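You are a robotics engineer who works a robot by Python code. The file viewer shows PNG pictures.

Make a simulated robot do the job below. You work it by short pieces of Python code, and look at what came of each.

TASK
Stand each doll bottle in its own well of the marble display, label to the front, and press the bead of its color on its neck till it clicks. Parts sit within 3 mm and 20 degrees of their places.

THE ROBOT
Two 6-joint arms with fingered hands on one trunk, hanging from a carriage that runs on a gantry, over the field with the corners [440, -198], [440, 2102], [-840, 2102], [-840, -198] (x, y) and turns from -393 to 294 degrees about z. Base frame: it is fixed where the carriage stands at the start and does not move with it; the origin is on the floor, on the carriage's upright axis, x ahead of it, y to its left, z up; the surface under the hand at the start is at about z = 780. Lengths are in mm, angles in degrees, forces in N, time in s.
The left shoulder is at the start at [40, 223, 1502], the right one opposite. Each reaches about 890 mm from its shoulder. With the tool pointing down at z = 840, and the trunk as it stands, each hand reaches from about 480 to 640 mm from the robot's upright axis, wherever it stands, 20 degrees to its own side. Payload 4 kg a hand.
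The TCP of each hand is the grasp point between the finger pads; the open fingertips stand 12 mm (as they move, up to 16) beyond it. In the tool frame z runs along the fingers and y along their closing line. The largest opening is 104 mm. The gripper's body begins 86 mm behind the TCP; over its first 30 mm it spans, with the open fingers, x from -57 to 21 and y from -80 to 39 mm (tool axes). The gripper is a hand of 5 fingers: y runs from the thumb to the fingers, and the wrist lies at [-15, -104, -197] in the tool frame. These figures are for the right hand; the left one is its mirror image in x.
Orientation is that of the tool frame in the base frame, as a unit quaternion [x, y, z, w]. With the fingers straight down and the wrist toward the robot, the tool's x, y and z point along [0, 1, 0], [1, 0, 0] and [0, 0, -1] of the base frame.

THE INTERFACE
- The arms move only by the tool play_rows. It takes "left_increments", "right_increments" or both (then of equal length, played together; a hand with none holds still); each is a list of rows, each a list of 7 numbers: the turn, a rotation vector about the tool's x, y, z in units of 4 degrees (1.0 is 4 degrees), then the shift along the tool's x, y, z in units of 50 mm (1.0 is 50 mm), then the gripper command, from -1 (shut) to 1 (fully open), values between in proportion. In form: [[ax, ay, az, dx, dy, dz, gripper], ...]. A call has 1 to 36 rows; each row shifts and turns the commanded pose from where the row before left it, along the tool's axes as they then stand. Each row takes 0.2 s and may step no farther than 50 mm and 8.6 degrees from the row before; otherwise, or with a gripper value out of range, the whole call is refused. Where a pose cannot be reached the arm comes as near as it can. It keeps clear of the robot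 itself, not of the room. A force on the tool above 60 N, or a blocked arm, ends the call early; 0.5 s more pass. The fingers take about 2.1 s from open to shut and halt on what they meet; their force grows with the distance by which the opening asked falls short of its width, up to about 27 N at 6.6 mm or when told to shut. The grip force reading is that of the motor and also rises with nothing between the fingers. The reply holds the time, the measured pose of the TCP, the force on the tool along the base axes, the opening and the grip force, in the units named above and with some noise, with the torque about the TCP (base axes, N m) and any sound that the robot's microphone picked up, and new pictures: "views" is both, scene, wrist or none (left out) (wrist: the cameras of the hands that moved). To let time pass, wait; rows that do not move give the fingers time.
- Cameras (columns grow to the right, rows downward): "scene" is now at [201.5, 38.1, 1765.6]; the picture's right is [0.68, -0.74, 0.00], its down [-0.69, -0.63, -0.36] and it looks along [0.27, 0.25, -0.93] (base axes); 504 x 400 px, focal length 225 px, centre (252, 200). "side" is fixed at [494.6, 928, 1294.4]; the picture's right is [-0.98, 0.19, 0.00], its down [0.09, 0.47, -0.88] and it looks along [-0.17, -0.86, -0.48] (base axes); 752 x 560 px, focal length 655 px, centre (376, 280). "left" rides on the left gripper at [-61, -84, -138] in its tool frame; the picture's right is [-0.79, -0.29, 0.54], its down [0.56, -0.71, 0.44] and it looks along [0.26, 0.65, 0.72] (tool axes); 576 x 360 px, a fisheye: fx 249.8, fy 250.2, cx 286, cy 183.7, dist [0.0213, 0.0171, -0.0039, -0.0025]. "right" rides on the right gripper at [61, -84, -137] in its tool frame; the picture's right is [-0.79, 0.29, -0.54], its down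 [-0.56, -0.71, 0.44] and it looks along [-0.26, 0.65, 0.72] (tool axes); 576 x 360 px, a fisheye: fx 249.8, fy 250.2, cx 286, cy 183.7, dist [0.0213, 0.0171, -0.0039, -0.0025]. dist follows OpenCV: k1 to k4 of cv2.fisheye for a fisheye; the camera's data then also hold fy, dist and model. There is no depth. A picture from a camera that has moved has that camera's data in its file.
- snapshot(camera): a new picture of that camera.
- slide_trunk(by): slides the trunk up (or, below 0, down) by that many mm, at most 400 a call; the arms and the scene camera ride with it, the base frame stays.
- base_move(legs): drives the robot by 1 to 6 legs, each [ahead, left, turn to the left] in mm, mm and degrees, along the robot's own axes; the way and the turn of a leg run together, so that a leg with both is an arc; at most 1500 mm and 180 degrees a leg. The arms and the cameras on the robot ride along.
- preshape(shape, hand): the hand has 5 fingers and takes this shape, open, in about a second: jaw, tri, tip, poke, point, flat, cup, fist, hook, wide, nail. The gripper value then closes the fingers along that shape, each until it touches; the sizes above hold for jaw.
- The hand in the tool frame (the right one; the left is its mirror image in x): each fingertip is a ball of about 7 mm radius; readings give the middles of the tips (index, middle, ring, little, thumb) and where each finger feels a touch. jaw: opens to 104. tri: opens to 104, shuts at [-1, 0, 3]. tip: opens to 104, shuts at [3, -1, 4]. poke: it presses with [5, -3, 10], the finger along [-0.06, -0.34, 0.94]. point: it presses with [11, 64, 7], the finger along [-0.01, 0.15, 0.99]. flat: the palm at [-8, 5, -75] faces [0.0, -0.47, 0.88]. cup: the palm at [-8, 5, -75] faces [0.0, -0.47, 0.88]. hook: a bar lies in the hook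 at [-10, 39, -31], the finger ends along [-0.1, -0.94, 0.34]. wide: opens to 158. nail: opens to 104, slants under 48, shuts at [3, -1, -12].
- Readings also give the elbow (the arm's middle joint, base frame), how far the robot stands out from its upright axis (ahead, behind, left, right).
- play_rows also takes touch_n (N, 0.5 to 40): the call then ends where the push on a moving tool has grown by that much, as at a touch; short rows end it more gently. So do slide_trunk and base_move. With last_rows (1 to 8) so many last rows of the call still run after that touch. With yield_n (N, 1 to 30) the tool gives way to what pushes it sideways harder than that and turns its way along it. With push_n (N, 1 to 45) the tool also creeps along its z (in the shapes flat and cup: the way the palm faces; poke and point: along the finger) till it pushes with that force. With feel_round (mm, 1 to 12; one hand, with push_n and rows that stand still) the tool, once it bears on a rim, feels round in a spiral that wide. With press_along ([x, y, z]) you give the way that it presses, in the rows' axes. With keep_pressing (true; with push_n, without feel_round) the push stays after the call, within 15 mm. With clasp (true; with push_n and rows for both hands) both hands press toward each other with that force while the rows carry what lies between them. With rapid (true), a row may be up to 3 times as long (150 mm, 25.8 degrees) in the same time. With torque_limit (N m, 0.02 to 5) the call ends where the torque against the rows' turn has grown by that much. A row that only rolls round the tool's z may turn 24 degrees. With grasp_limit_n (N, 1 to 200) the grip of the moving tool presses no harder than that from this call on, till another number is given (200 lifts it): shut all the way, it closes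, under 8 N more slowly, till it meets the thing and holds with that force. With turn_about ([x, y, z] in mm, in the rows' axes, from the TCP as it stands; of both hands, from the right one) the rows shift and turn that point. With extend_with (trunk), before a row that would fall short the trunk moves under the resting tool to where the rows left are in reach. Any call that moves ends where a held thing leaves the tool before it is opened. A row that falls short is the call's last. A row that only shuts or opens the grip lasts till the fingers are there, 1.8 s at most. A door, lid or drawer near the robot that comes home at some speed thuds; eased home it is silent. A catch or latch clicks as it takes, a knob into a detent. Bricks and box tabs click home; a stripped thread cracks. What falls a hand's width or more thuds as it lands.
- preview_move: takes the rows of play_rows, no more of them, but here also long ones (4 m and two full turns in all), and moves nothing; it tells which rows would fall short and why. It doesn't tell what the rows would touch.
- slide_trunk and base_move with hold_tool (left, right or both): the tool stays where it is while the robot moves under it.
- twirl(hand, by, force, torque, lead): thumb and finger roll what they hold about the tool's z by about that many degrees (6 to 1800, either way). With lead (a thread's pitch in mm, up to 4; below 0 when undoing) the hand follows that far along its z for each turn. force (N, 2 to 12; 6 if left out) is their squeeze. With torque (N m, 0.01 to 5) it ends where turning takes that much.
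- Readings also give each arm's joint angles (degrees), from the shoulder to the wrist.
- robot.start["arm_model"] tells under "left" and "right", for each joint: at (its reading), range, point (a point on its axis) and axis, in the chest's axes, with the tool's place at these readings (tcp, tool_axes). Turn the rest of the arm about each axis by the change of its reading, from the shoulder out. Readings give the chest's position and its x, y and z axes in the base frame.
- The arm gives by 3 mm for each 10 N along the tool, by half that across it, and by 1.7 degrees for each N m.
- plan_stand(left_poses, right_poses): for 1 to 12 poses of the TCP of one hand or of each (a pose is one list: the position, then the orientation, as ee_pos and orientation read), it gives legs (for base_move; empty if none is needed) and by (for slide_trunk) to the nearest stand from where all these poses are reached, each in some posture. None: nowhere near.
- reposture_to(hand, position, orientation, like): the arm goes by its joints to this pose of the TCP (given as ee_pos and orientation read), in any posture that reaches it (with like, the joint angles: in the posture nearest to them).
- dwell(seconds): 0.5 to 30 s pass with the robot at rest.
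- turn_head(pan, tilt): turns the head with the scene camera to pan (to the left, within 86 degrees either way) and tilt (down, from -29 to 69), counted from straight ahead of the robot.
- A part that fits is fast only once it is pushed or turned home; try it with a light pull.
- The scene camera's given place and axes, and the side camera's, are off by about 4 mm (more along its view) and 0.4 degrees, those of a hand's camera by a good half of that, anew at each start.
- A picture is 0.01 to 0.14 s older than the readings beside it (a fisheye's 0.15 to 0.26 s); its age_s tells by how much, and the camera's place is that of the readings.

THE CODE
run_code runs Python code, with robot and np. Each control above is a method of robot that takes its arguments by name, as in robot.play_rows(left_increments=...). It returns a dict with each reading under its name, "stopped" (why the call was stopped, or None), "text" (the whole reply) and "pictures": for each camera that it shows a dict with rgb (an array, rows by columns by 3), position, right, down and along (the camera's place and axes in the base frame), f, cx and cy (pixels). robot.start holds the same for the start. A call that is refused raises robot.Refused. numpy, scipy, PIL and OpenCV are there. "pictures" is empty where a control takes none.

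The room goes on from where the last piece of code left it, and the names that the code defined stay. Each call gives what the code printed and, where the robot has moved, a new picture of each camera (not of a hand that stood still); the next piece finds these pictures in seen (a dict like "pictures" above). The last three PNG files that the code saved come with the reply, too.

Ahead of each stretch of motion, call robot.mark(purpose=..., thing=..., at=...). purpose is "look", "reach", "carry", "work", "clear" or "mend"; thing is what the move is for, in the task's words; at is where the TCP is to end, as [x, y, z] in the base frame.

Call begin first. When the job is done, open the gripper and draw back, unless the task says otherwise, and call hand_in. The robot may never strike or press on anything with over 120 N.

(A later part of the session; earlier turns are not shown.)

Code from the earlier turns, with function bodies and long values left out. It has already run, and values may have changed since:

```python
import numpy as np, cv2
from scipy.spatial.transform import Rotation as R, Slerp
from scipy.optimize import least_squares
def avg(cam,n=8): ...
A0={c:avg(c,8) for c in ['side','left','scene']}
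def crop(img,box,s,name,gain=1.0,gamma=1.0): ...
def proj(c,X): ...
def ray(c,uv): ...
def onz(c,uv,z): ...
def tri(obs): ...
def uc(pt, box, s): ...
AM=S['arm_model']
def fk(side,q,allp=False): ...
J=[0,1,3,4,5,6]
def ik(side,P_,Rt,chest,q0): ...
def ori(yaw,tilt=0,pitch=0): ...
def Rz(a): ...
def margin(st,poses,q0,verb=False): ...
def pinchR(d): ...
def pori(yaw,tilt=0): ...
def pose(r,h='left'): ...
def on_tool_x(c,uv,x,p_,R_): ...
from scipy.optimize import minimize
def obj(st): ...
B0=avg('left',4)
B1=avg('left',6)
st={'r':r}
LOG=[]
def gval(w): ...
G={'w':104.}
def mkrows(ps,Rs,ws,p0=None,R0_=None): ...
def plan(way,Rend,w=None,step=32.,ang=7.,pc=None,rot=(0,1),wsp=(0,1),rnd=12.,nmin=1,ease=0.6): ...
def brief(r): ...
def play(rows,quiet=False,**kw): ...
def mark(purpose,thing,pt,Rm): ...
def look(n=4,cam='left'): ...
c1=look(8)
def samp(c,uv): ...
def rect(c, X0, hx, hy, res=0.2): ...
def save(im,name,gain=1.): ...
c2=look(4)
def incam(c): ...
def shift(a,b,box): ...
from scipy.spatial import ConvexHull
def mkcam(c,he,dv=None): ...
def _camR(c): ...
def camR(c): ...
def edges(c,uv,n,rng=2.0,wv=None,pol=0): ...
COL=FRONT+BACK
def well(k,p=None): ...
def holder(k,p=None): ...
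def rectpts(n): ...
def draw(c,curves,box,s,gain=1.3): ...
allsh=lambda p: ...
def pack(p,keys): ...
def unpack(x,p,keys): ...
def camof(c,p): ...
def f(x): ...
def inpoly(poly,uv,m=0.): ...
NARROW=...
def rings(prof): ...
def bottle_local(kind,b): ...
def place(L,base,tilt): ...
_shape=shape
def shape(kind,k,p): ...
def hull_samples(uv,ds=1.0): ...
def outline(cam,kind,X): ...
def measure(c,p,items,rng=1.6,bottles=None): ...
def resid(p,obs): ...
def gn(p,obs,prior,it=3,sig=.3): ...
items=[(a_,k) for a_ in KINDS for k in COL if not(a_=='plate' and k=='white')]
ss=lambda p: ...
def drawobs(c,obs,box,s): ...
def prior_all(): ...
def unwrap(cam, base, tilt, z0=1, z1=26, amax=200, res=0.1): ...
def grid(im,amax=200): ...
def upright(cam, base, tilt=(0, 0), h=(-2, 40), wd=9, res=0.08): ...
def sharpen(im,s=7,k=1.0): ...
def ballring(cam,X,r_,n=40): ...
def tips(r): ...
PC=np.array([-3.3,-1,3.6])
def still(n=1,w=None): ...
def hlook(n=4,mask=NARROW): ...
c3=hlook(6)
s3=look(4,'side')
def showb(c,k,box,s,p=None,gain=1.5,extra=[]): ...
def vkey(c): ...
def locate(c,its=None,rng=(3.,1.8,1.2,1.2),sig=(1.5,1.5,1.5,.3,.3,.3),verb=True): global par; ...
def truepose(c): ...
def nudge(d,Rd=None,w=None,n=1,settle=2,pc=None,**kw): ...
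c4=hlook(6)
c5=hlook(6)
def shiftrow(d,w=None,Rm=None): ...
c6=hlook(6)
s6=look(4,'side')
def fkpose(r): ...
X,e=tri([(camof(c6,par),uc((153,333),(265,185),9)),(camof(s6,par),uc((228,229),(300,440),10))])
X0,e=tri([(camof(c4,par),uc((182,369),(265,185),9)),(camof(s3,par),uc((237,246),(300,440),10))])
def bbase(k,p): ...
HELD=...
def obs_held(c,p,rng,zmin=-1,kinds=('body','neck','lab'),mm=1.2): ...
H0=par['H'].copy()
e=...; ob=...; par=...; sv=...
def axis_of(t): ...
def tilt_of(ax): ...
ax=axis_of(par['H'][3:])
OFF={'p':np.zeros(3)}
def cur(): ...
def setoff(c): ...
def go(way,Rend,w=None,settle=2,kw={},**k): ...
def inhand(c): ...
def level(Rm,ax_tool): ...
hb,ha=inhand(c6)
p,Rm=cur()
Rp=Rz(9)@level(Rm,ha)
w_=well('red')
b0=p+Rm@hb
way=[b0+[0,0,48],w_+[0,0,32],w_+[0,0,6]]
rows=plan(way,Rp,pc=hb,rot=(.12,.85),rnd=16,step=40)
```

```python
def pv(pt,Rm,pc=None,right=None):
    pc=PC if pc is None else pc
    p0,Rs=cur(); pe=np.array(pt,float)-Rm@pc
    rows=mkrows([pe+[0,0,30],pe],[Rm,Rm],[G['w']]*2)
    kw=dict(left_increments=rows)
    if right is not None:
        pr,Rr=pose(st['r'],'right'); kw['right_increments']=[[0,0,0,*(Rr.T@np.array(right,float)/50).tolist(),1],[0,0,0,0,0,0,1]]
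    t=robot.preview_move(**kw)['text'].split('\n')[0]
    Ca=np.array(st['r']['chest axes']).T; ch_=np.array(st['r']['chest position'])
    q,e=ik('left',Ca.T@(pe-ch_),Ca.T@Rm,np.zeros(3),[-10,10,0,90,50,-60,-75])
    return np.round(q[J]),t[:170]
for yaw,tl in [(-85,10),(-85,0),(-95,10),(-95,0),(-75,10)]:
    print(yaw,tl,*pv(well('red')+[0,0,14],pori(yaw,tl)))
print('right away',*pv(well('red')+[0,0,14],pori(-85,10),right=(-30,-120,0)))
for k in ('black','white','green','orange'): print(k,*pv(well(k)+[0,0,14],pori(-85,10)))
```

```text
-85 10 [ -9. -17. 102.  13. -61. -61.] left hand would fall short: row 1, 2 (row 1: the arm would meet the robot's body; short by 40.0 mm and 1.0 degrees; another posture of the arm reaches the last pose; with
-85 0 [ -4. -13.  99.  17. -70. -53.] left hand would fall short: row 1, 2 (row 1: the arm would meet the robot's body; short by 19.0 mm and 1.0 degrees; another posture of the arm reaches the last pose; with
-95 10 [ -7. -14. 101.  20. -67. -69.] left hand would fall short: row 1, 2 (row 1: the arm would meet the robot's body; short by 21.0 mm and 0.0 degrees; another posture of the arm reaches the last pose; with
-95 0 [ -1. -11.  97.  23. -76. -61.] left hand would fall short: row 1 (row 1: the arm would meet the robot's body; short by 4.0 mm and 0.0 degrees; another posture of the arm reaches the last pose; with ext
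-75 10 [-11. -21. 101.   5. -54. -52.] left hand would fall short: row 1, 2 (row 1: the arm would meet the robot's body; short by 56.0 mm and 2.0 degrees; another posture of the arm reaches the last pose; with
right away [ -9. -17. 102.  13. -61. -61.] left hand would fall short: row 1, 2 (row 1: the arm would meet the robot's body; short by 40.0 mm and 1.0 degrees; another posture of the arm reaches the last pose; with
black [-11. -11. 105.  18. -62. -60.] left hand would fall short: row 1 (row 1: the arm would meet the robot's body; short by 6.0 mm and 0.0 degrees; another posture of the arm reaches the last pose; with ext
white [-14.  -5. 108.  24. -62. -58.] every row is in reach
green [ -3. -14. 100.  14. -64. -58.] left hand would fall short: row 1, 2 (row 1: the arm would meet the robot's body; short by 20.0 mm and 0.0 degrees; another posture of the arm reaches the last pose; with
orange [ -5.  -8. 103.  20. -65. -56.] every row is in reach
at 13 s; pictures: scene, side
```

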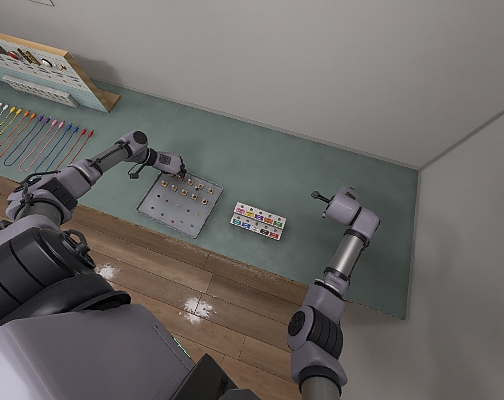

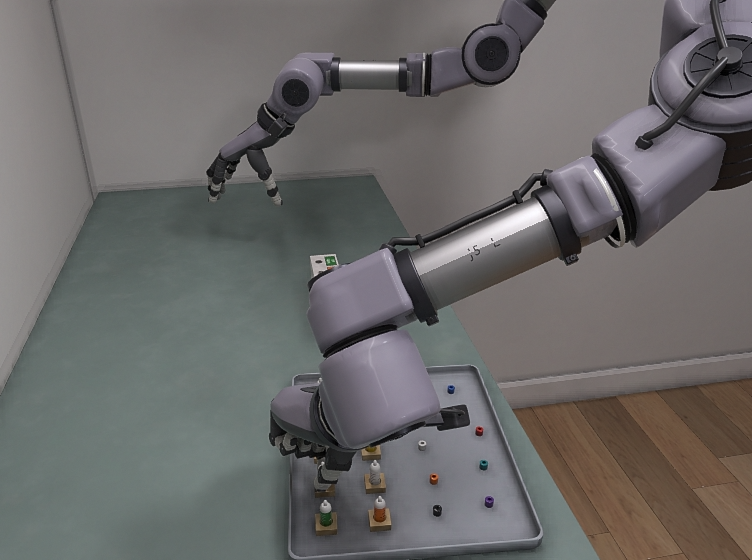

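```python
PHI=dict(red=-10,black=20,white=-10,blue=-40,teal=-17,green=-6,orange=-38,purple=10,yellow=-12,pink=-18)
PLY=dict(red=-85,black=-88,white=-85,blue=-78,teal=-83,green=-88,orange=-75,purple=-88,yellow=-85,pink=-83)
poses=[]
for k in ['black','blue','green','orange']:
    poses.append((bbase(k,par)[0]+[0,0,20],pori(PLY[k]+PHI[k],10)))
for k in ['red','green','orange','teal']:
    poses.append((well(k)+[0,0,55],pori(PLY[k],10))); 
poses.append((well('red')+[0,0,13],pori(-85,10)))
for k,y in [('purple',-90),('blue',-90),('black',-90)]: poses.append((np.r_[par['b_'+k],790],pori(y,10)))
def obj(s_,verb=False):
    bx,by,h,cz=s_; Rb=Rz(h); ms=[]; rg=np.array(AM['left']['range'])[J].copy(); rg[1,0]=-11
    for p,Rt in poses:
        q,e=ik('left',Rb.T@(np.array(p,float)-Rt@PC-[bx,by,cz]),Rb.T@Rt,np.zeros(3),[-10,30,0,80,70,-60,-85])
        ms.append(min((q[J]-rg[:,0]).min(),(rg[:,1]-q[J]).min(),(q[3]-25)/2,(-q[5]-10))-e)
        if verb: print('  ',p,np.round(q[J]),round(e,1))
    return -min(ms)
for x0 in ([-64,20,-24,1383.],[-120,60,-30,1360.],[0,-40,-20,1380.]):
    x0=np.array(x0)
    o=minimize(obj,x0,method='Nelder-Mead',options=dict(initial_simplex=[x0,x0+[-40,0,0,0],x0+[0,-30,0,0],x0+[0,0,5,0],x0+[0,0,0,-30]],maxfev=200))
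    print(o.x,o.fun)
    obj(o.x,True)
```

```text
[ -48.98   -4.42  -26.1  1383.13] -3.247776049308393
   [386.28 297.6  802.88] [-45.  48. 104.  52. -13. -28.] 0.0
   [426.65 349.61 802.68] [ -17.   55.   72.  108.  -66. -117.] 0.0
   [456.42 483.52 802.88] [   0.   56.   31.  115.  -73. -128.] 0.0
   [404.69 488.62 802.88] [  -2.   56.   32.  110.  -84. -142.] 0.0
   [361.44 -11.5  855.07] [-17.  -8. 118.  19. -67. -54.] 0.0
   [403.46 -12.18 875.03] [-10.  -2. 116.  24. -72. -52.] 0.0
   [404.07  25.83 875.03] [-16.   0. 119.  18. -65. -40.] 0.0
   [363.88 140.55 855.07] [-34.  30. 122.  40. -45. -37.] 0.0
   [361.44 -11.5  813.07] [-17.  -6. 110.  21. -60. -57.] 0.0
   [291.83 487.16 790.  ] [ -50.   64.   63.  160.  -50. -144.] 0.0
   [276.53 305.08 790.  ] [ -56.   61.  105.  127.  -13. -110.] 0.0
   [346.23 488.09 790.  ] [ -38.   62.   57.  148.  -54. -135.] 0.0
[-148.28  190.97  -44.69 1448.98] -6.910835991627181
   [386.28 297.6  802.88] [-28.  27.  89.  25. -19. -11.] 0.0
   [426.65 349.61 802.68] [ -10.   45.   62.  102.  -56. -111.] 0.0
   [456.42 483.52 802.88] [ -11.   51.   39.  126.  -53. -121.] 0.0
   [404.69 488.62 802.88] [ -15.   51.   42.  123.  -63. -132.] 0.0
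   [361.44 -11.5  855.07] [  2.  -4.  85.  10. -47. -35.] 0.0
   [403.46 -12.18 875.03] [  8.   1.  83.  17. -51. -38.] 0.0
   [404.07  25.83 875.03] [  2.   1.  87.   6. -47. -21.] 0.0
   [363.88 140.55 855.07] [-16.  14. 100.  24. -43. -30.] 0.0
   [361.44 -11.5  813.07] [  4.  -4.  75.  12. -39. -37.] 0.0
   [291.83 487.16 790.  ] [ -46.   51.   72.  157.  -29. -136.] 0.0
   [276.53 305.08 790.  ] [-39.  28.  99.  57. -21. -55.] 0.0
   [346.23 488.09 790.  ] [ -38.   52.   65.  148.  -34. -127.] 0.0
[ -46.88  -31.17  -21.69 1353.97] -3.135482184218024
   [386.28 297.6  802.88] [-46.  56. 107.  57. -13. -28.] 0.0
   [426.65 349.61 802.68] [ -12.   56.   73.  106.  -72. -115.] 0.0
   [456.42 483.52 802.88] [   8.   56.   31.  107.  -78. -126.] 0.0
   [404.69 488.62 802.88] [   5.   57.   31.  103.  -89. -140.] 0.0
   [361.44 -11.5  855.07] [-16.  -8. 123.  21. -74. -56.] 0.0
   [403.46 -12.18 875.03] [ -8.  -2. 120.  25. -79. -54.] 0.0
   [404.07  25.83 875.03] [-14.   1. 123.  20. -72. -41.] 0.0
   [363.88 140.55 855.07] [-33.  36. 126.  44. -47. -36.] 0.0
   [361.44 -11.5  813.07] [-16.  -7. 115.  23. -67. -59.] 0.0
   [291.83 487.16 790.  ] [ -50.   70.   64.  161.  -52. -142.] 0.0
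   [276.53 305.08 790.  ] [ -58.   73.  103.  154.  -15. -129.] 0.0
   [346.23 488.09 790.  ] [ -36.   67.   59.  146.  -57. -131.] 0.0
at 13 s; pictures: none, as the robot has not moved
```

```python
poses[0]=(bbase('black',par)[0]+[0,0,20],pori(-75,10))
poses.append((bbase('purple',par)[0]+[0,0,20],pori(-80,10)))
poses.append((bbase('black',par)[0]+[0,0,50],pori(-75,10)))
for x0 in ([-148,191,-44.7,1449.],[-200,200,-42,1400.],[-100,100,-35,1410.],[-220,280,-52,1440.]):
    x0=np.array(x0)
    o=minimize(obj,x0,method='Nelder-Mead',options=dict(initial_simplex=[x0,x0+[-40,0,0,0],x0+[0,-30,0,0],x0+[0,0,5,0],x0+[0,0,0,-30]],maxfev=200))
    print(o.x,o.fun)
for x in ([-150,140,-39,1383.6],[-170,160,-40,1383.6],[-130,110,-36,1383.6],[-200,180,-42,1383.6],[-230,220,-46,1383.6]):
    o=minimize(lambda y:obj(np.r_[y,1383.6]),x[:3],method='Nelder-Mead',options=dict(initial_simplex=np.array(x[:3])+[[0,0,0],[-30,0,0],[0,-30,0],[0,0,4]],maxfev=100))
    print(o.x,o.fun)
```

```text
[-199.37  259.42  -48.84 1432.54] -9.955138207706563
[-228.87  243.37  -44.72 1393.7 ] -9.821586309024722
[-134.15  112.58  -36.36 1412.26] -5.412494876504725
[-193.43  264.8   -49.78 1440.83] -9.881363137884167
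[-235.05  240.2   -44.08] -9.972945493427087
[-234.64  240.13  -44.07] -9.923332292159504
[-201.86  171.17  -38.74] -7.248318654425616
[-235.05  240.01  -44.07] -9.9739696962977
[-235.09  240.13  -44.09] -9.982528038596564
at 13 s; pictures: none, as the robot has not moved
```

```python
obj([-235,240,-44,1383.6],True)
mark("carry","red doll bottle",w_+[0,0,13],Rp)
p,Rm=cur()
r=go([b0+[0,0,50]],Rm,pc=hb,step=16,settle=0)
r=robot.base_move(legs=[[-245,58,-20.6]]); st['r']=r; brief(r); print(r['chest position'],r['robot x, y, heading'])
c7=hlook(6,HELD); s7=look(4,'side')
p,Rm=cur(); par['H']=np.r_[p+Rm@hb,tilt_of(Rm@ha)]
par[vkey(c7)]=np.r_[OFF['p'],0,0,0]
ob=locate(c7,[i for i in items if i[1]!='red' or i[0] not in('body','neck','lab')])
p,Rm=truepose(c7); par['H']=np.r_[p+Rm@hb,tilt_of(Rm@ha)]
u=proj(camof(s7,par),par['H'][:3]+[0,0,17])[0].astype(int)
save(np.hstack([showb(c7,'H',(265,200,335,265),11),showb(s7,'H',(u[0]-25,u[1]-33,u[0]+25,u[1]+32),11)]),'a.png')
rows=plan([w_+[0,0,32],w_+[0,0,6]],Rp,pc=hb,rot=(0,.85),rnd=16,step=40)
print(len(rows),robot.preview_move(left_increments=rows)['text'])
```

```text
[386.28 297.6  802.88] [-15.  35.  91.  41. -34. -23.] 0.0
   [426.65 349.61 802.68] [   7.   45.   58.   91.  -66. -102.] 0.0
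   [456.42 483.52 802.88] [  -0.   54.   45.  111.  -55. -103.] 0.0
   [404.69 488.62 802.88] [  -6.   55.   49.  113.  -65. -117.] 0.0
   [361.44 -11.5  855.07] [ 19.  -1.  76.  12. -54. -33.] 0.0
   [403.46 -12.18 875.03] [ 25.   3.  70.  19. -56. -38.] 0.0
   [404.07  25.83 875.03] [ 19.   3.  78.   9. -54. -22.] 0.0
   [363.88 140.55 855.07] [  0.  17.  96.  27. -55. -29.] 0.0
   [361.44 -11.5  813.07] [ 20.  -1.  67.  14. -46. -36.] 0.0
   [291.83 487.16 790.  ] [ -46.   65.   84.  154.  -20. -118.] 0.0
   [276.53 305.08 790.  ] [-29.  34. 103.  49. -31. -39.] 0.0
   [346.23 488.09 790.  ] [ -36.   62.   76.  136.  -27. -104.] 0.0
   [437.99 292.49 802.88] [ -4.  37.  80.  57. -38. -42.] 0.0
   [386.28 297.6  832.88] [-18.  38.  97.  39. -35. -17.] 0.0
t 13.9 pinch [453.24 434.6  853.25] F [0.0, -0.1, 0.2] w 5.9 gf 8.1 idx [-6.2  9.7  5. ] th [ 1.3 -9.4  3. ] stop None ['left_touch: [[-5.5, 6.5, 4.0], -, -, -, [-1.3, -3.0, 2.9]]', "left joints allow a turn about the tool's z of: [100.0, -30.0]"]
   rows 4 err [ 1.8 -1.3  2.1] rot [0. 0. 0.]
t 15.9 pinch [385.29 409.16 853.45] F [0.0, 0.4, -0.1] w 5.0 gf 8.3 idx [-6.2  9.7  5. ] th [-0.9 -9.7  2.6] stop None ['left_touch: [[-5.2, 6.0, 3.3], -, -, -, [-1.2, -4.7, 2.3]]']
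[-231.0, 235.8, 1384.4] [-230.3, 234.3, -44.1]
view offset [ 1.03 -0.6   0.27 -0.09  0.02  0.15] sd [0.11 0.06 0.11 0.02 0.07 0.02] res 0.21 n 59
15 every row is in reach
left fingertips at the last pose, as now bent (base frame): [[363.0, -22.0, 825.0], [360.0, 0.0, 886.0], [374.0, 9.0, 895.0], [387.0, 17.0, 903.0], [362.0, -1.0, 823.0]]
at 16 s; pictures: scene, right, left, side, a.png
```

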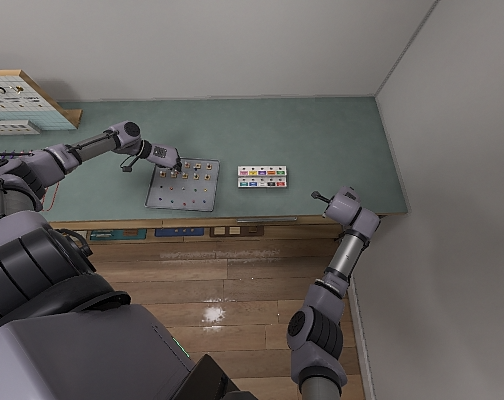

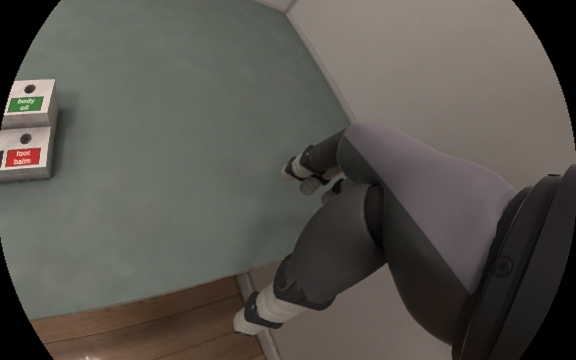

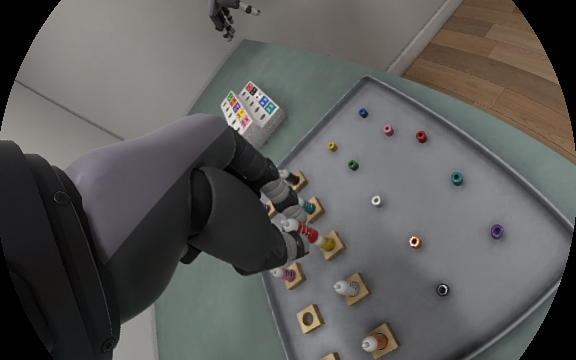

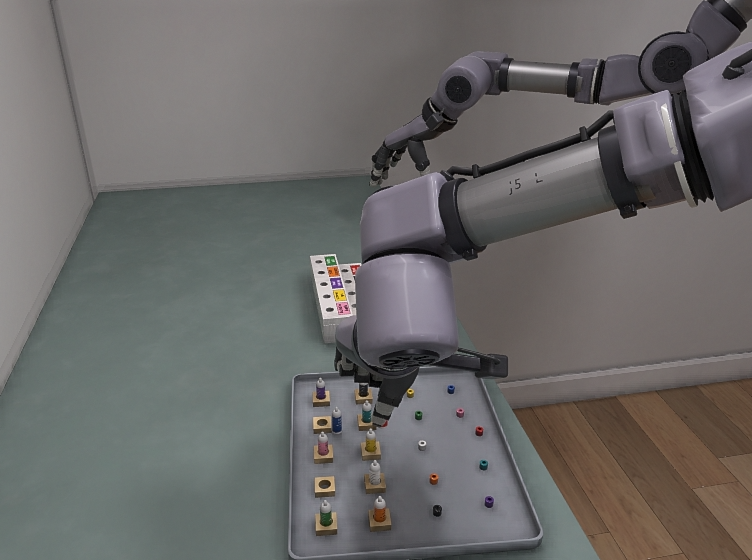

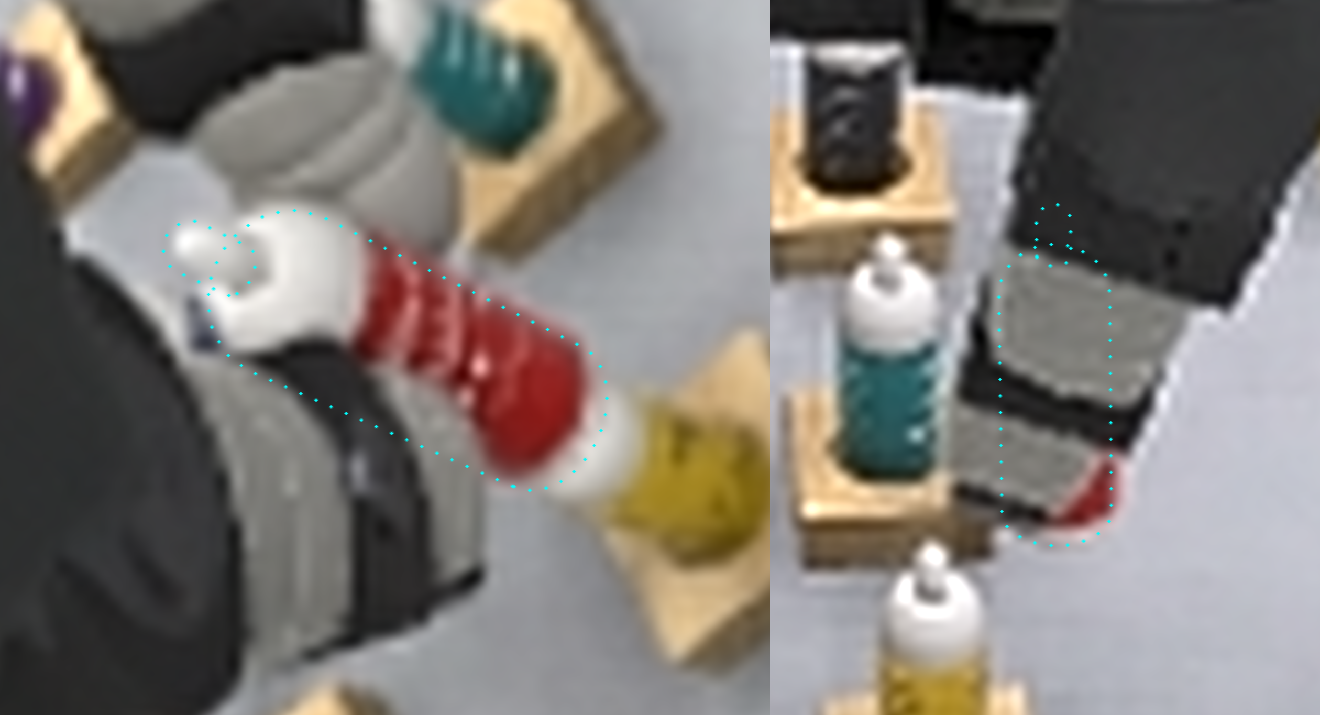

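```python
def chain(p,Rm,rows):
    for x in rows:
        p=p+Rm@(np.array(x[3:6])*50); Rm=Rm@R.from_rotvec(np.array(x[:3])*4,degrees=True).as_matrix()
    return p,Rm
p,Rm=truepose(B1)
for (rows_,kw,r_),cs in zip(LOG,[(c1,c2),(c3,),(c4,c5),(c6,),()]):
    p,Rm=chain(p,Rm,rows_)
    print('cmd',p,'ee-cmd',pose(r_)[0]-p,'fk-cmd',fkpose(r_)[0]-p,'rot',R.from_matrix(pose(r_)[1]@Rm.T).as_rotvec(degrees=True))
    for c in cs: print('     true-cmd',truepose(c)[0]-p,R.from_matrix(truepose(c)[1]@Rm.T).as_rotvec(degrees=True))
```

```text
cmd [454.63 434.02 842.82] ee-cmd [-0.63  0.08 -0.92] fk-cmd [-0.75  1.59 -0.88] rot [-0.14  0.03  0.06]
     true-cmd [-0.74 -0.07 -0.77] [-0.21  0.01  0.1 ]
     true-cmd [-0.73  0.1  -0.81] [-0.06  0.15  0.17]
cmd [455.37 435.56 808.35] ee-cmd [-2.27  0.44 -1.55] fk-cmd [-2.31  2.36 -1.32] rot [-0.13  0.13 -0.07]
     true-cmd [-1.98  1.24 -0.84] [-0.16  0.2  -0.15]
cmd [456.52 434.36 808.37] ee-cmd [-1.62  0.14 -0.97] fk-cmd [-1.4   1.96 -1.  ] rot [-0.13  0.13 -0.07]
     true-cmd [-1.26  0.18 -0.67] [-0.19  0.18 -0.11]
     true-cmd [-1.42  0.51 -0.7 ] [-0.17  0.16 -0.1 ]
cmd [456.12 434.86 808.37] ee-cmd [-1.92  0.84 -3.07] fk-cmd [-2.34  1.77 -1.58] rot [-0.13  0.13 -0.07]
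     true-cmd [-1.4   0.98 -0.83] [-0.17  0.19 -0.11]
cmd [456.01 434.75 858.37] ee-cmd [-0.01 -0.35 -0.97] fk-cmd [-1.33  0.73 -0.75] rot [-0.13  0.13 -0.07]
at 16 s; pictures: none, as the robot has not moved
```

```python
EST={}
def setest(c): EST['p'],EST['R']=[x.copy() for x in truepose(c)]
def cur(): return EST['p'].copy(),EST['R'].copy()
def play(rows,quiet=False,**kw):
    r=robot.play_rows(left_increments=rows,**kw); st['r']=r; G['w']=(rows[-1][6]+1)*52; LOG.append((rows,kw,r))
    if r['stopped'] or 'push_n' in kw or 'touch' in r['text'].lower().replace('left_touch',''): EST['p'],EST['R']=pose(r); EST['p']=EST['p']+[.3,.2,.2]
    else: EST['p'],EST['R']=chain(EST['p'],EST['R'],rows)
    if not quiet: brief(r)
    return r
def go(way,Rend,w=None,settle=2,kw={},**k):
    rows=plan(way,Rend,w,**k); rows+=[[0,0,0,0,0,0,rows[-1][6]]]*settle
    r=play(rows,**kw); print('   rows',len(rows),'reading-est',pose(r)[0]-EST['p']); return r
ONTRAY=set(COL)-{'red'}; PLACED=[]; BEADS=set(COL); CAPPED=[]
def cur_items():
    it=[('plate',k) for k in COL if k!='white']+[('well',k) for k in COL if k not in PLACED]+[(a_,k) for a_ in('holder','hfoot') for k in COL]+[('bead',k) for k in BEADS]
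    it+=[(a_,k) for a_ in('body','neck','lab') for k in ONTRAY]+[(a_,k) for a_ in('body','neck','lab') for k in PLACED if k not in CAPPED]
    return it
def fix(mask=NARROW,n=5,extra=[],skip=()):
    c=hlook(n,mask); c['hmask']=[mask]; c['mask']=[mask]+extra; p,Rm=pose(c['state']); c['pose']=(p,Rm)
    par[vkey(c)]=np.r_[EST['p']-p,R.from_matrix(EST['R']@Rm.T).as_rotvec(degrees=True)]
    c['items']=[i for i in cur_items() if i not in skip]; c['obs']=locate(c,c['items'],verb=False); c['est']=cur()
    pt,Rt=truepose(c); print('fix: true-est',pt-EST['p'],R.from_matrix(Rt@EST['R'].T).as_rotvec(degrees=True),'true-reading',pt-p,'n',len(c['obs']))
    setest(c); return c
BOTM=[(268,216),(296,214),(323,230),(323,243),(312,248),(280,236)]
setest(c7)
r=go([w_+[0,0,32],w_+[0,0,6]],Rp,pc=hb,rot=(0,.85),rnd=16,step=40,settle=3)
c8=fix(HELD,8,[BOTM],skip=[('well','red')]); s8=look(6,'side'); r8=look(6,'right')
p,Rm=cur(); par['H']=np.r_[p+Rm@hb,tilt_of(Rm@ha)]; print(par['H'],w_)
u=proj(camof(s8,par),par['H'][:3]+[0,0,12])[0].astype(int)
save(np.hstack([showb(c8,'H',(265,200,335,265),11,extra=[shape('well','red',par)]),showb(s8,'H',(u[0]-25,u[1]-33,u[0]+25,u[1]+32),11,gain=1.2,extra=[shape('well','red',par)])]),'a.png')
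save(drawobs(c8,c8['obs'],(230,150,500,360),5),'b.png')
crop(r8['rgb'],(0,60,100,190),8,'c.png',1.3)
```

```text
t 19.6 pinch [359.4  -10.79 825.37] F [0.2, 0.9, 0.6] w 6.6 gf 7.7 idx [-6.2  9.5  4.2] th [-0.9 -9.7  2.6] stop None ['left_mean force: [0.06, -0.04, -0.21]', 'left_touch: [[-5.4, 4.6, 4.1], -, -, -, [-3.0, -5.0, 2.9]]', "left joints allow a turn about the tool's z of: [80.0, -70.0]"]
   rows 18 reading-est [-1.43 -0.54 -0.36]
fix: true-est [-1.73  0.3   0.09] [-0.08  0.02 -0.13] true-reading [-0.3   0.84  0.45] n 8
[359.7  -11.23 806.16   0.02   0.08] [361.44 -11.5  800.07]
at 20 s; pictures: scene, left, side, a.png, b.png, c.png
```

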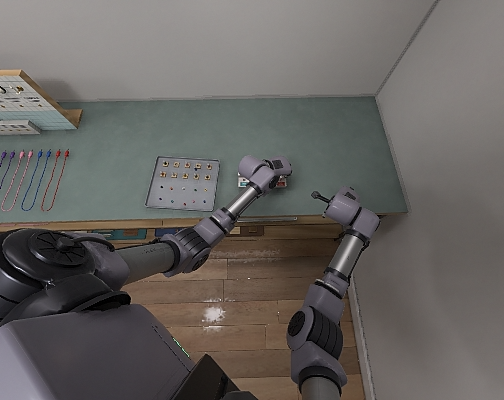

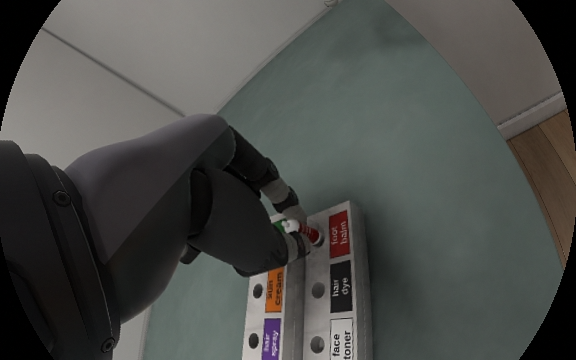

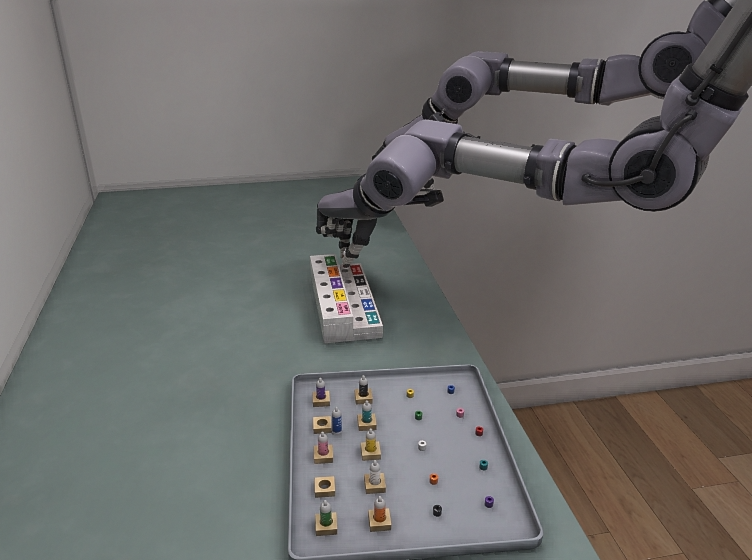

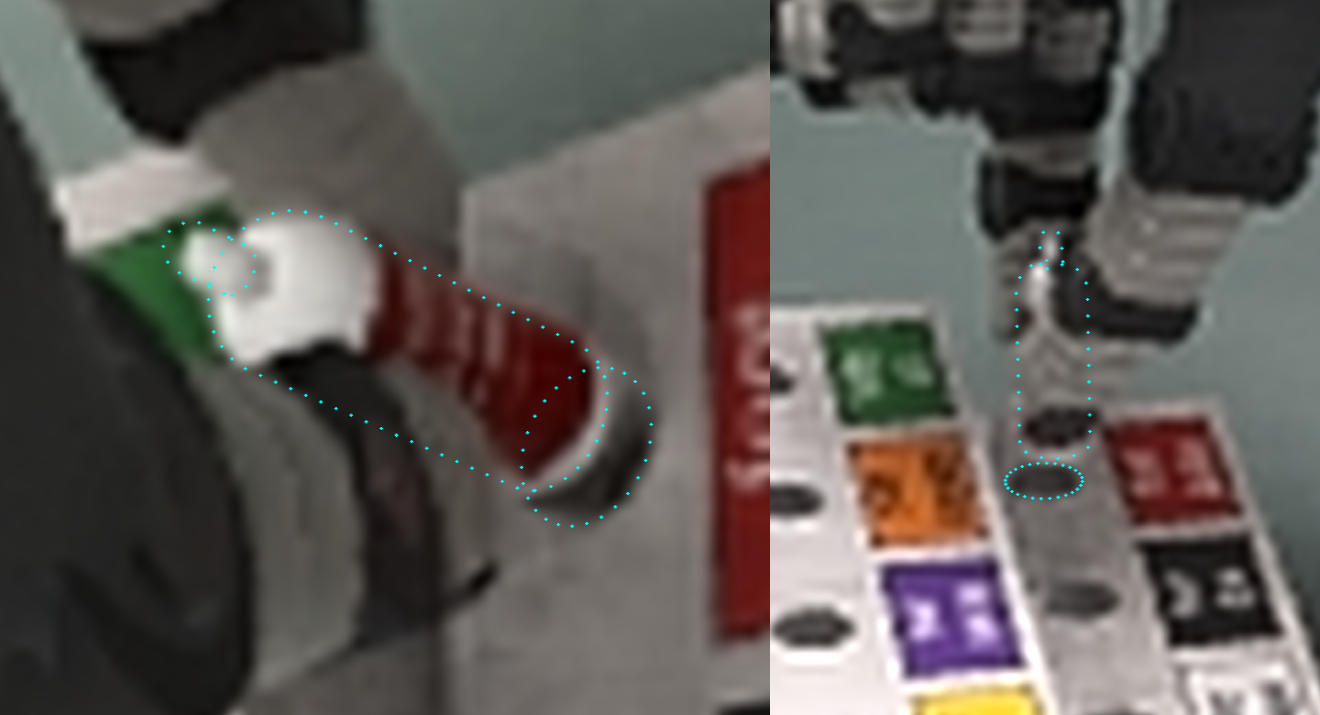

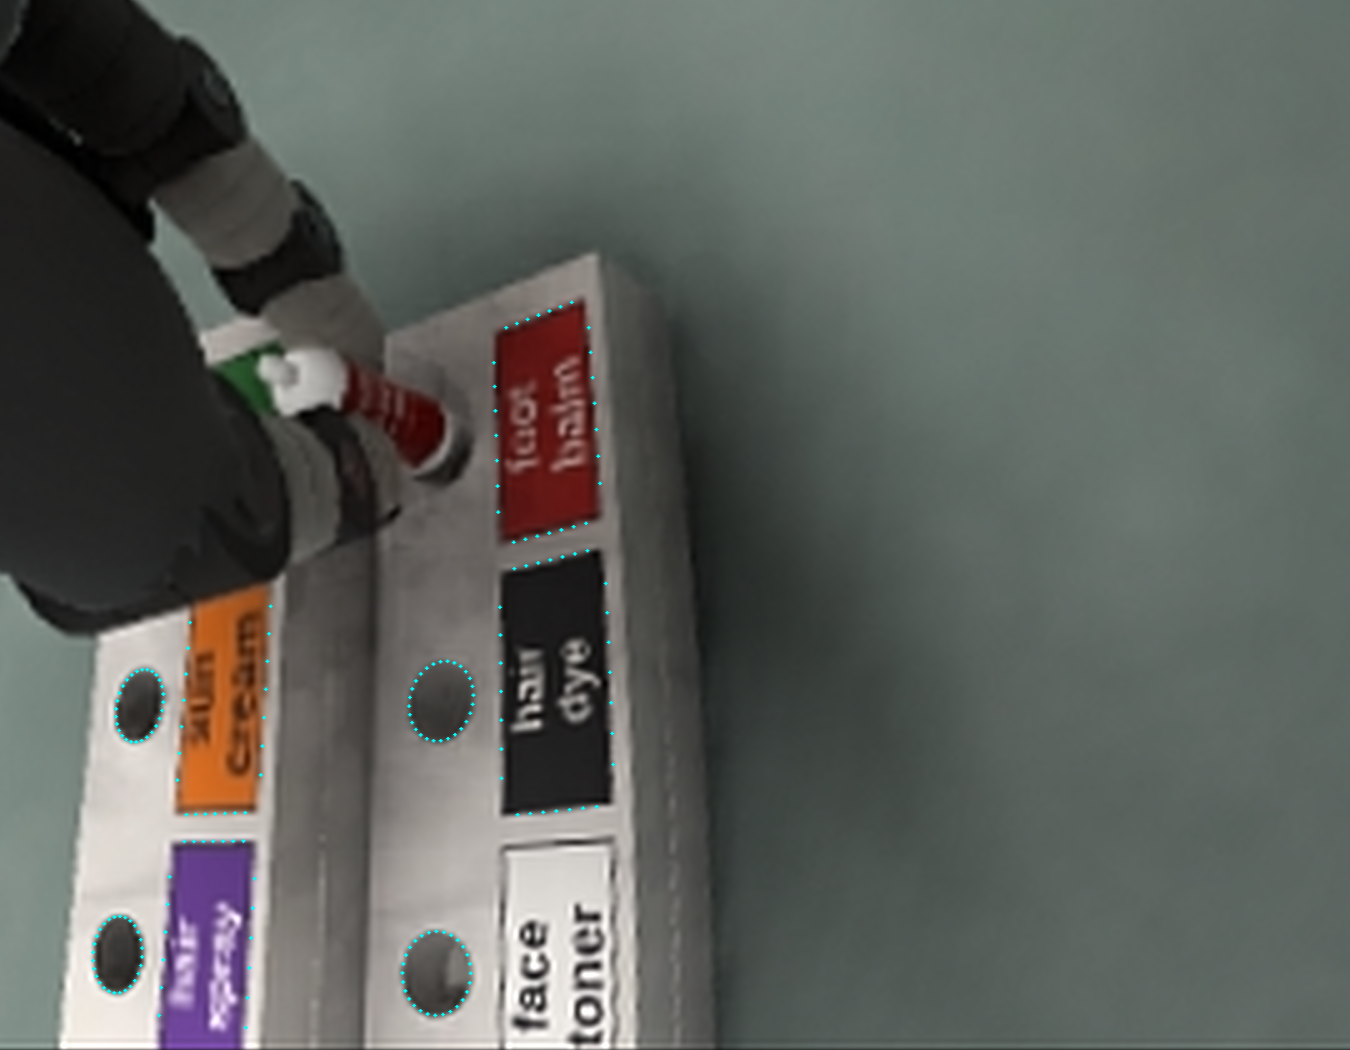

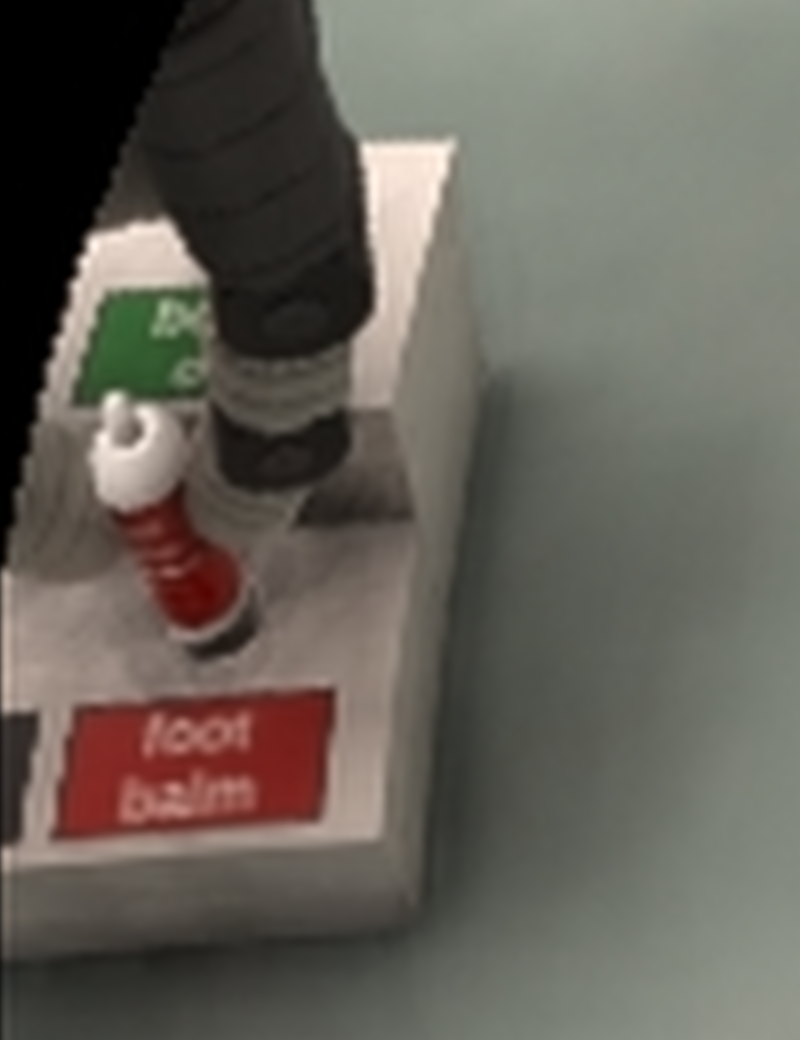

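```python
def camof(c,p):
    if c.get('name')=='right':
        v=p['rc']; o={k:c[k] for k in ('f','cx','cy','fy','dist','model','rgb')}
        if 'spl' not in c: samp(c,np.zeros((1,2)))
        o['spl']=c['spl']; o['position']=RC0[0]+v[:3]; o['R']=R.from_rotvec(np.radians(v[3:])).as_matrix()@RC0[1]; return o
    if c.get('model')=='fisheye': return mkcam(c,p['he'],p.get('v%d'%id(c)))
    return mkcam(c,p['sd'])
r0=dict(seen['right']) if 'right' in seen else None
RC0=(r8['position'].copy(),_camR(r8)); par['rc']=np.zeros(6); print(RC0[0], r0 is not None)
def edge_pts(p):
    d=p['disp']; Rm=Rz(d[2]); o=np.r_[d[:2],0]; out=[]
    for x,z in ((-30.5,d[3]),(11.5,d[3]),(11.5,d[4]),(53.5,d[4])):
        out.append(o+np.c_[np.full(60,x),np.linspace(-100,100,60),np.full(60,z)]@Rm.T)
    return out
save(showb(r8,'H',(0,80,70,190),10,extra=[shape('plate',k,par) for k in('red','green','black')]+[shape('well','red',par)]+edge_pts(par)),'a.png')
```

```text
[ 204.1  -88.  1009.1] True
at 20 s; pictures: a.png
```

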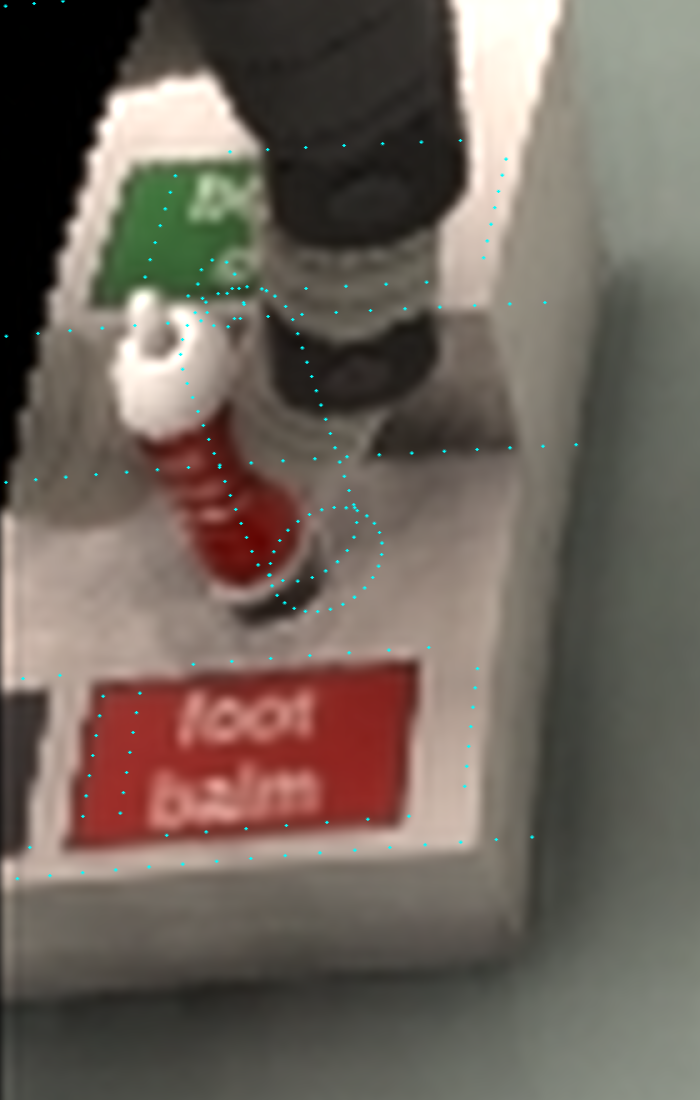

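```python
def pcorner(k,sx,sy,p): return well(k,p)+Rz(p['disp'][2])@[p['pl'][0]+sx*p['pl'][1],sy*p['pl'][2],0]
cp=[('red',1,1,(95,683)),('red',1,-1,(419,660)),('red',-1,-1,(402,824)),('red',-1,1,(65,851)),('green',1,1,(131,163)),('green',-1,1,(89,306)),('black',1,-1,(48,689))]
def f(x):
    p=dict(par,rc=x); cam=camof(r8,p)
    return np.r_[np.concatenate([(proj(cam,pcorner(k,a_,b_,p))[0]-uc(u,(0,80),10))/.3 for k,a_,b_,u in cp]),x/[3,3,3,.3,.3,.3]]
s=least_squares(f,np.zeros(6)); par['rc']=s.x; print(s.x,s.fun[:14]*.3)
# all left views so far, with looser pose priors
LV=[A0['left'],B0,B1,c2,c3,c5,c7,c8]
for c in (A0['left'],B0,B1,c2,c3,c5,A0['side']): c['items']=items
c7['items']=[i for i in items if i[1]!='red' or i[0] not in('body','neck','lab')]; c7['mask']=[HELD,BOTM]
def prior_all(LV):
    pr=dict(he=(0,[3,3,3,.3,.3,.3]),sd=(0,[4,4,4,.5,.5,.5]),bias=(0,.1))
    for k in ['disp','wr','pl','tray','bead','bot','floor']+['b_'+k for k in COL]: pr[k]=(par[k].copy(),5)
    pr['disp']=(np.r_[par['disp'][:3],800,820,38,42],[5,5,5,1.5,1.5,.03,.03])
    pr['bot']=(np.array([5.3,25.,4.,1.7,35.3,23.3,1.5]),[.3,.5,.3,.1,.5,1,1])
    for k in COL: pr['t_'+k]=(np.r_[par['t_'+k][:2],0,0],[5,5,.3,.3])
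    for c in LV: pr[vkey(c)]=(0,[.45,.45,.45,.06,.06,.06])
    return pr
old={k:np.copy(v) for k,v in par.items()}
for it in range(3):
    obs=sum([measure(c,par,c['items'],1.2) for c in LV+[A0['side']]],[])
    par,sdv,e=gn(par,obs,prior_all(LV)); print(it,e)
for k in ['he','sd','disp','wr','pl','tray','bead','bot','floor','bias']: print(k,par[k],sdv[k])
for c in LV: print(par[vkey(c)])
s=least_squares(f,np.zeros(6)); par['rc']=s.x; print(s.x,s.fun[:14]*.3)
```

```text
[ 0.67 -4.67 -0.02 -0.22 -0.19  0.07] [-0.46 -0.25  0.51 -0.3   0.2   0.23 -0.4   0.19 -0.09  0.19 -0.39  0.45  0.62 -0.55]
0 0.17947623734033166
1 0.17699925533876198
2 0.17632300932968972
he [ 2.38 -1.85  1.36  0.   -0.14  0.02] [0.42 0.4  0.89 0.05 0.04 0.05]
sd [ 1.01  3.12  1.27 -0.01 -0.07  0.08] [0.99 0.68 1.22 0.04 0.07 0.07]
disp [362.48  64.93  -0.9  800.21 820.25  38.01  42.01] [0.41 0.37 0.07 0.88 0.87 0.02 0.03]
wr [5.73] [0.06]
pl [-18.96   8.62  17.09] [0.05 0.07 0.08]
tray [442.17 341.04  -5.49 790.18  48.    52.01  10.19] [0.32 0.35 0.07 0.89 0.05 0.09 0.05]
bead [  4.41 782.14 790.13] [0.05 0.9  0.9 ]
bot [ 5.33 25.56  4.41  1.56 34.57 23.91  1.5 ] [0.05 0.24 0.26 0.07 0.23 0.22 1.  ]
floor [782.74 783.04] [0.89 0.91]
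bias [ 0.02 -0.07  0.05  0.01 -0.12 -0.07 -0.1  -0.16 -0.09 -0.09  0.    0.02 -0.11  0.03 -0.02 -0.06] [0.03 0.04 0.05 0.06 0.06 0.05 0.08 0.07 0.04 0.05 0.06 0.08 0.06 0.06 0.08 0.08]
[-0.09  0.2  -0.06 -0.05  0.03  0.11]
[-0.04 -0.56 -0.6   0.   -0.   -0.04]
[ 0.33  0.02  0.06  0.04 -0.02 -0.04]
[-0.3  -0.08 -0.18  0.02 -0.03 -0.03]
[-0.03  0.6   0.42 -0.    0.03 -0.09]
[-0.1   0.18  0.09 -0.01  0.02 -0.04]
[ 0.35 -0.7   0.04 -0.03 -0.    0.11]
[-0.13  0.28  0.17  0.    0.    0.01]
[ 0.37 -4.39  0.24 -0.25 -0.18  0.07] [-0.45 -0.27  0.52 -0.32  0.2   0.26 -0.4   0.22 -0.1   0.18 -0.42  0.48  0.67 -0.58]
at 20 s; pictures: none, as the robot has not moved
```

```python
_bl=bottle_local
def bottle_local(kind,b):
    if kind=='labb': return rings([(b[0],b[6])])
    return _bl(kind,b)
def shape(kind,k,p):
    if kind in ('body','neck','lab','labb'): return place(bottle_local(kind,p['bot']),*bbase(k,p))
    if kind=='hfoot':
        X=_shape('holder',k,p); X[:,2]=p['floor'][0]; return X
    return _shape(kind,k,p)
KINDS=['well','plate','holder','hfoot','bead','body','neck','lab','labb']; par['bias']=np.r_[par['bias'][:8],0,par['bias'][8:],0]
def resid(p,obs):
    sh={};by={}
    for n_,o in enumerate(obs):
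        key=(o['kind'],o['k'])
        if key not in sh: sh[key]=shape(*key,p)
        X=sh[key]; by.setdefault(id(o['c']),[]).append((n_,X[o['i']]*(1-o['lam'][:,None])+X[o['j']]*o['lam'][:,None]))
    rs=[None]*len(obs); nb=len(p['bias'])//2
    for l in by.values():
        c=obs[l[0][0]]['c']; uv=proj(camof(c,p),np.concatenate([x for _,x in l])); a_=0
        for n_,x in l:
            o=obs[n_]; b_=p['bias'][KINDS.index(o['kind'])+(0 if 'dist' in c else nb)] if o['kind'] in KINDS else 0
            rs[n_]=(np.sum((uv[a_:a_+len(x)]-o['tgt'])*o['n'],1)+b_)*o['w']; a_+=len(x)
    return rs
def fingermask(cam,p,Rm,which,grow=0.):
    chainpts={'th':[((0,-10,2.7),8.2),((0,-24,-12),10),((0,-36,-45),13)],'ix':[((-6.3,8.5,4.3),7.2),((-7,21,-6),8.5),((-9,33,-30),9.5)]}[which]
    out=[]
    for (a_,ra),(b_,rb) in zip(chainpts[:-1],chainpts[1:]):
        uv=proj(cam,np.r_[ballring(cam,p+Rm@a_,ra+grow),ballring(cam,p+Rm@b_,rb+grow)]); out.append(uv[ConvexHull(uv).vertices])
    return out
def obs_held(c,p,rng,zmin=-1,kinds=('body','neck','lab','labb'),mm=1.0,K='H'):
    cam=camof(c,p); out=[]; base,tl=bbase(K,p)
    for kind in kinds:
        X=shape(kind,K,p); i,j,lam,nr=outline(cam,'lab' if kind=='labb' else kind,X)
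        Xs=X[i]*(1-lam[:,None])+X[j]*lam[:,None]; uv=proj(cam,Xs); ok=Xs[:,2]>zmin
        for m in c.get('hmask',c.get('mask',[])): ok&=~inpoly(m,uv,mm)
        if kind=='body':
            un=proj(cam,shape('neck',K,p)); ok&=~inpoly(un[ConvexHull(un).vertices],uv,1.2); ok&=(Xs-base)@axis_of(tl)>2.
        if kind=='neck':
            ub=proj(cam,shape('body',K,p)); ok&=~inpoly(ub[ConvexHull(ub).vertices],uv,1.0)
        if ok.sum()<2: continue
        i,j,lam,nr,uv=i[ok],j[ok],lam[ok],nr[ok],uv[ok]
        t,g=edges(cam,uv,nr,rng,(.58,.58,.58),1) if kind=='labb' else edges(cam,uv,nr,rng); ok=g>8
        if ok.sum()<2: continue
        out.append(dict(c=c,kind=kind,k=K,i=i[ok],j=j[ok],lam=lam[ok],n=nr[ok],tgt=(uv+t[:,None]*nr)[ok],w=np.minimum(g[ok]/25,1)))
    return out
# label's lower edge from the free-standing blue bottle
for it in range(2):
    ob=sum([obs_held(c,par,1.3,kinds=('labb',),K='blue') for c in (c2,c3,c5,A0['side'])],[])
    par,sv,e=gn(par,ob,{'bot':(par['bot'].copy(),[1e-3]*6+[2])}); print(par['bot'],sv['bot'][6],e)
setest(c8); p,Rm=cur()
s8['hmask']=fingermask(camof(s8,par),p,Rm,'th'); r8['hmask']=fingermask(camof(r8,par),p,Rm,'ix')
par['H']=np.r_[p+Rm@(hb+[0,-1,-.3])+[-.9,0,0],0,0]; H0=par['H'].copy()
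for g_ in (2,1.5,1.2,1.2):
    ob=obs_held(c8,par,g_)+obs_held(r8,par,g_)+obs_held(s8,par,g_,kinds=('body','labb'))
    par,sv,e=gn(par,ob,{'H':(H0,[2,2,1,4,4])})
print(par['H'],sv['H'],e,'well',well('red'))
save(np.hstack([drawobs(c8,ob,(268,205,330,265),11),drawobs(r8,ob,(0,95,45,155),11),drawobs(s8,ob,(330,245,363,278),20)]),'a.png')
```

```text
[ 5.33 25.56  4.41  1.56 34.57 23.91  2.3 ] 0.15263592652773902 0.21497042458990215
[ 5.33 25.56  4.41  1.56 34.57 23.91  2.3 ] 0.15359184020639738 0.22104328166535825
[359.65 -11.5  805.97  -1.96   2.97] [0.2  0.18 0.16 0.49 0.48] 0.2614270053118354 well [361.29 -11.08 800.21]
at 20 s; pictures: a.png
```

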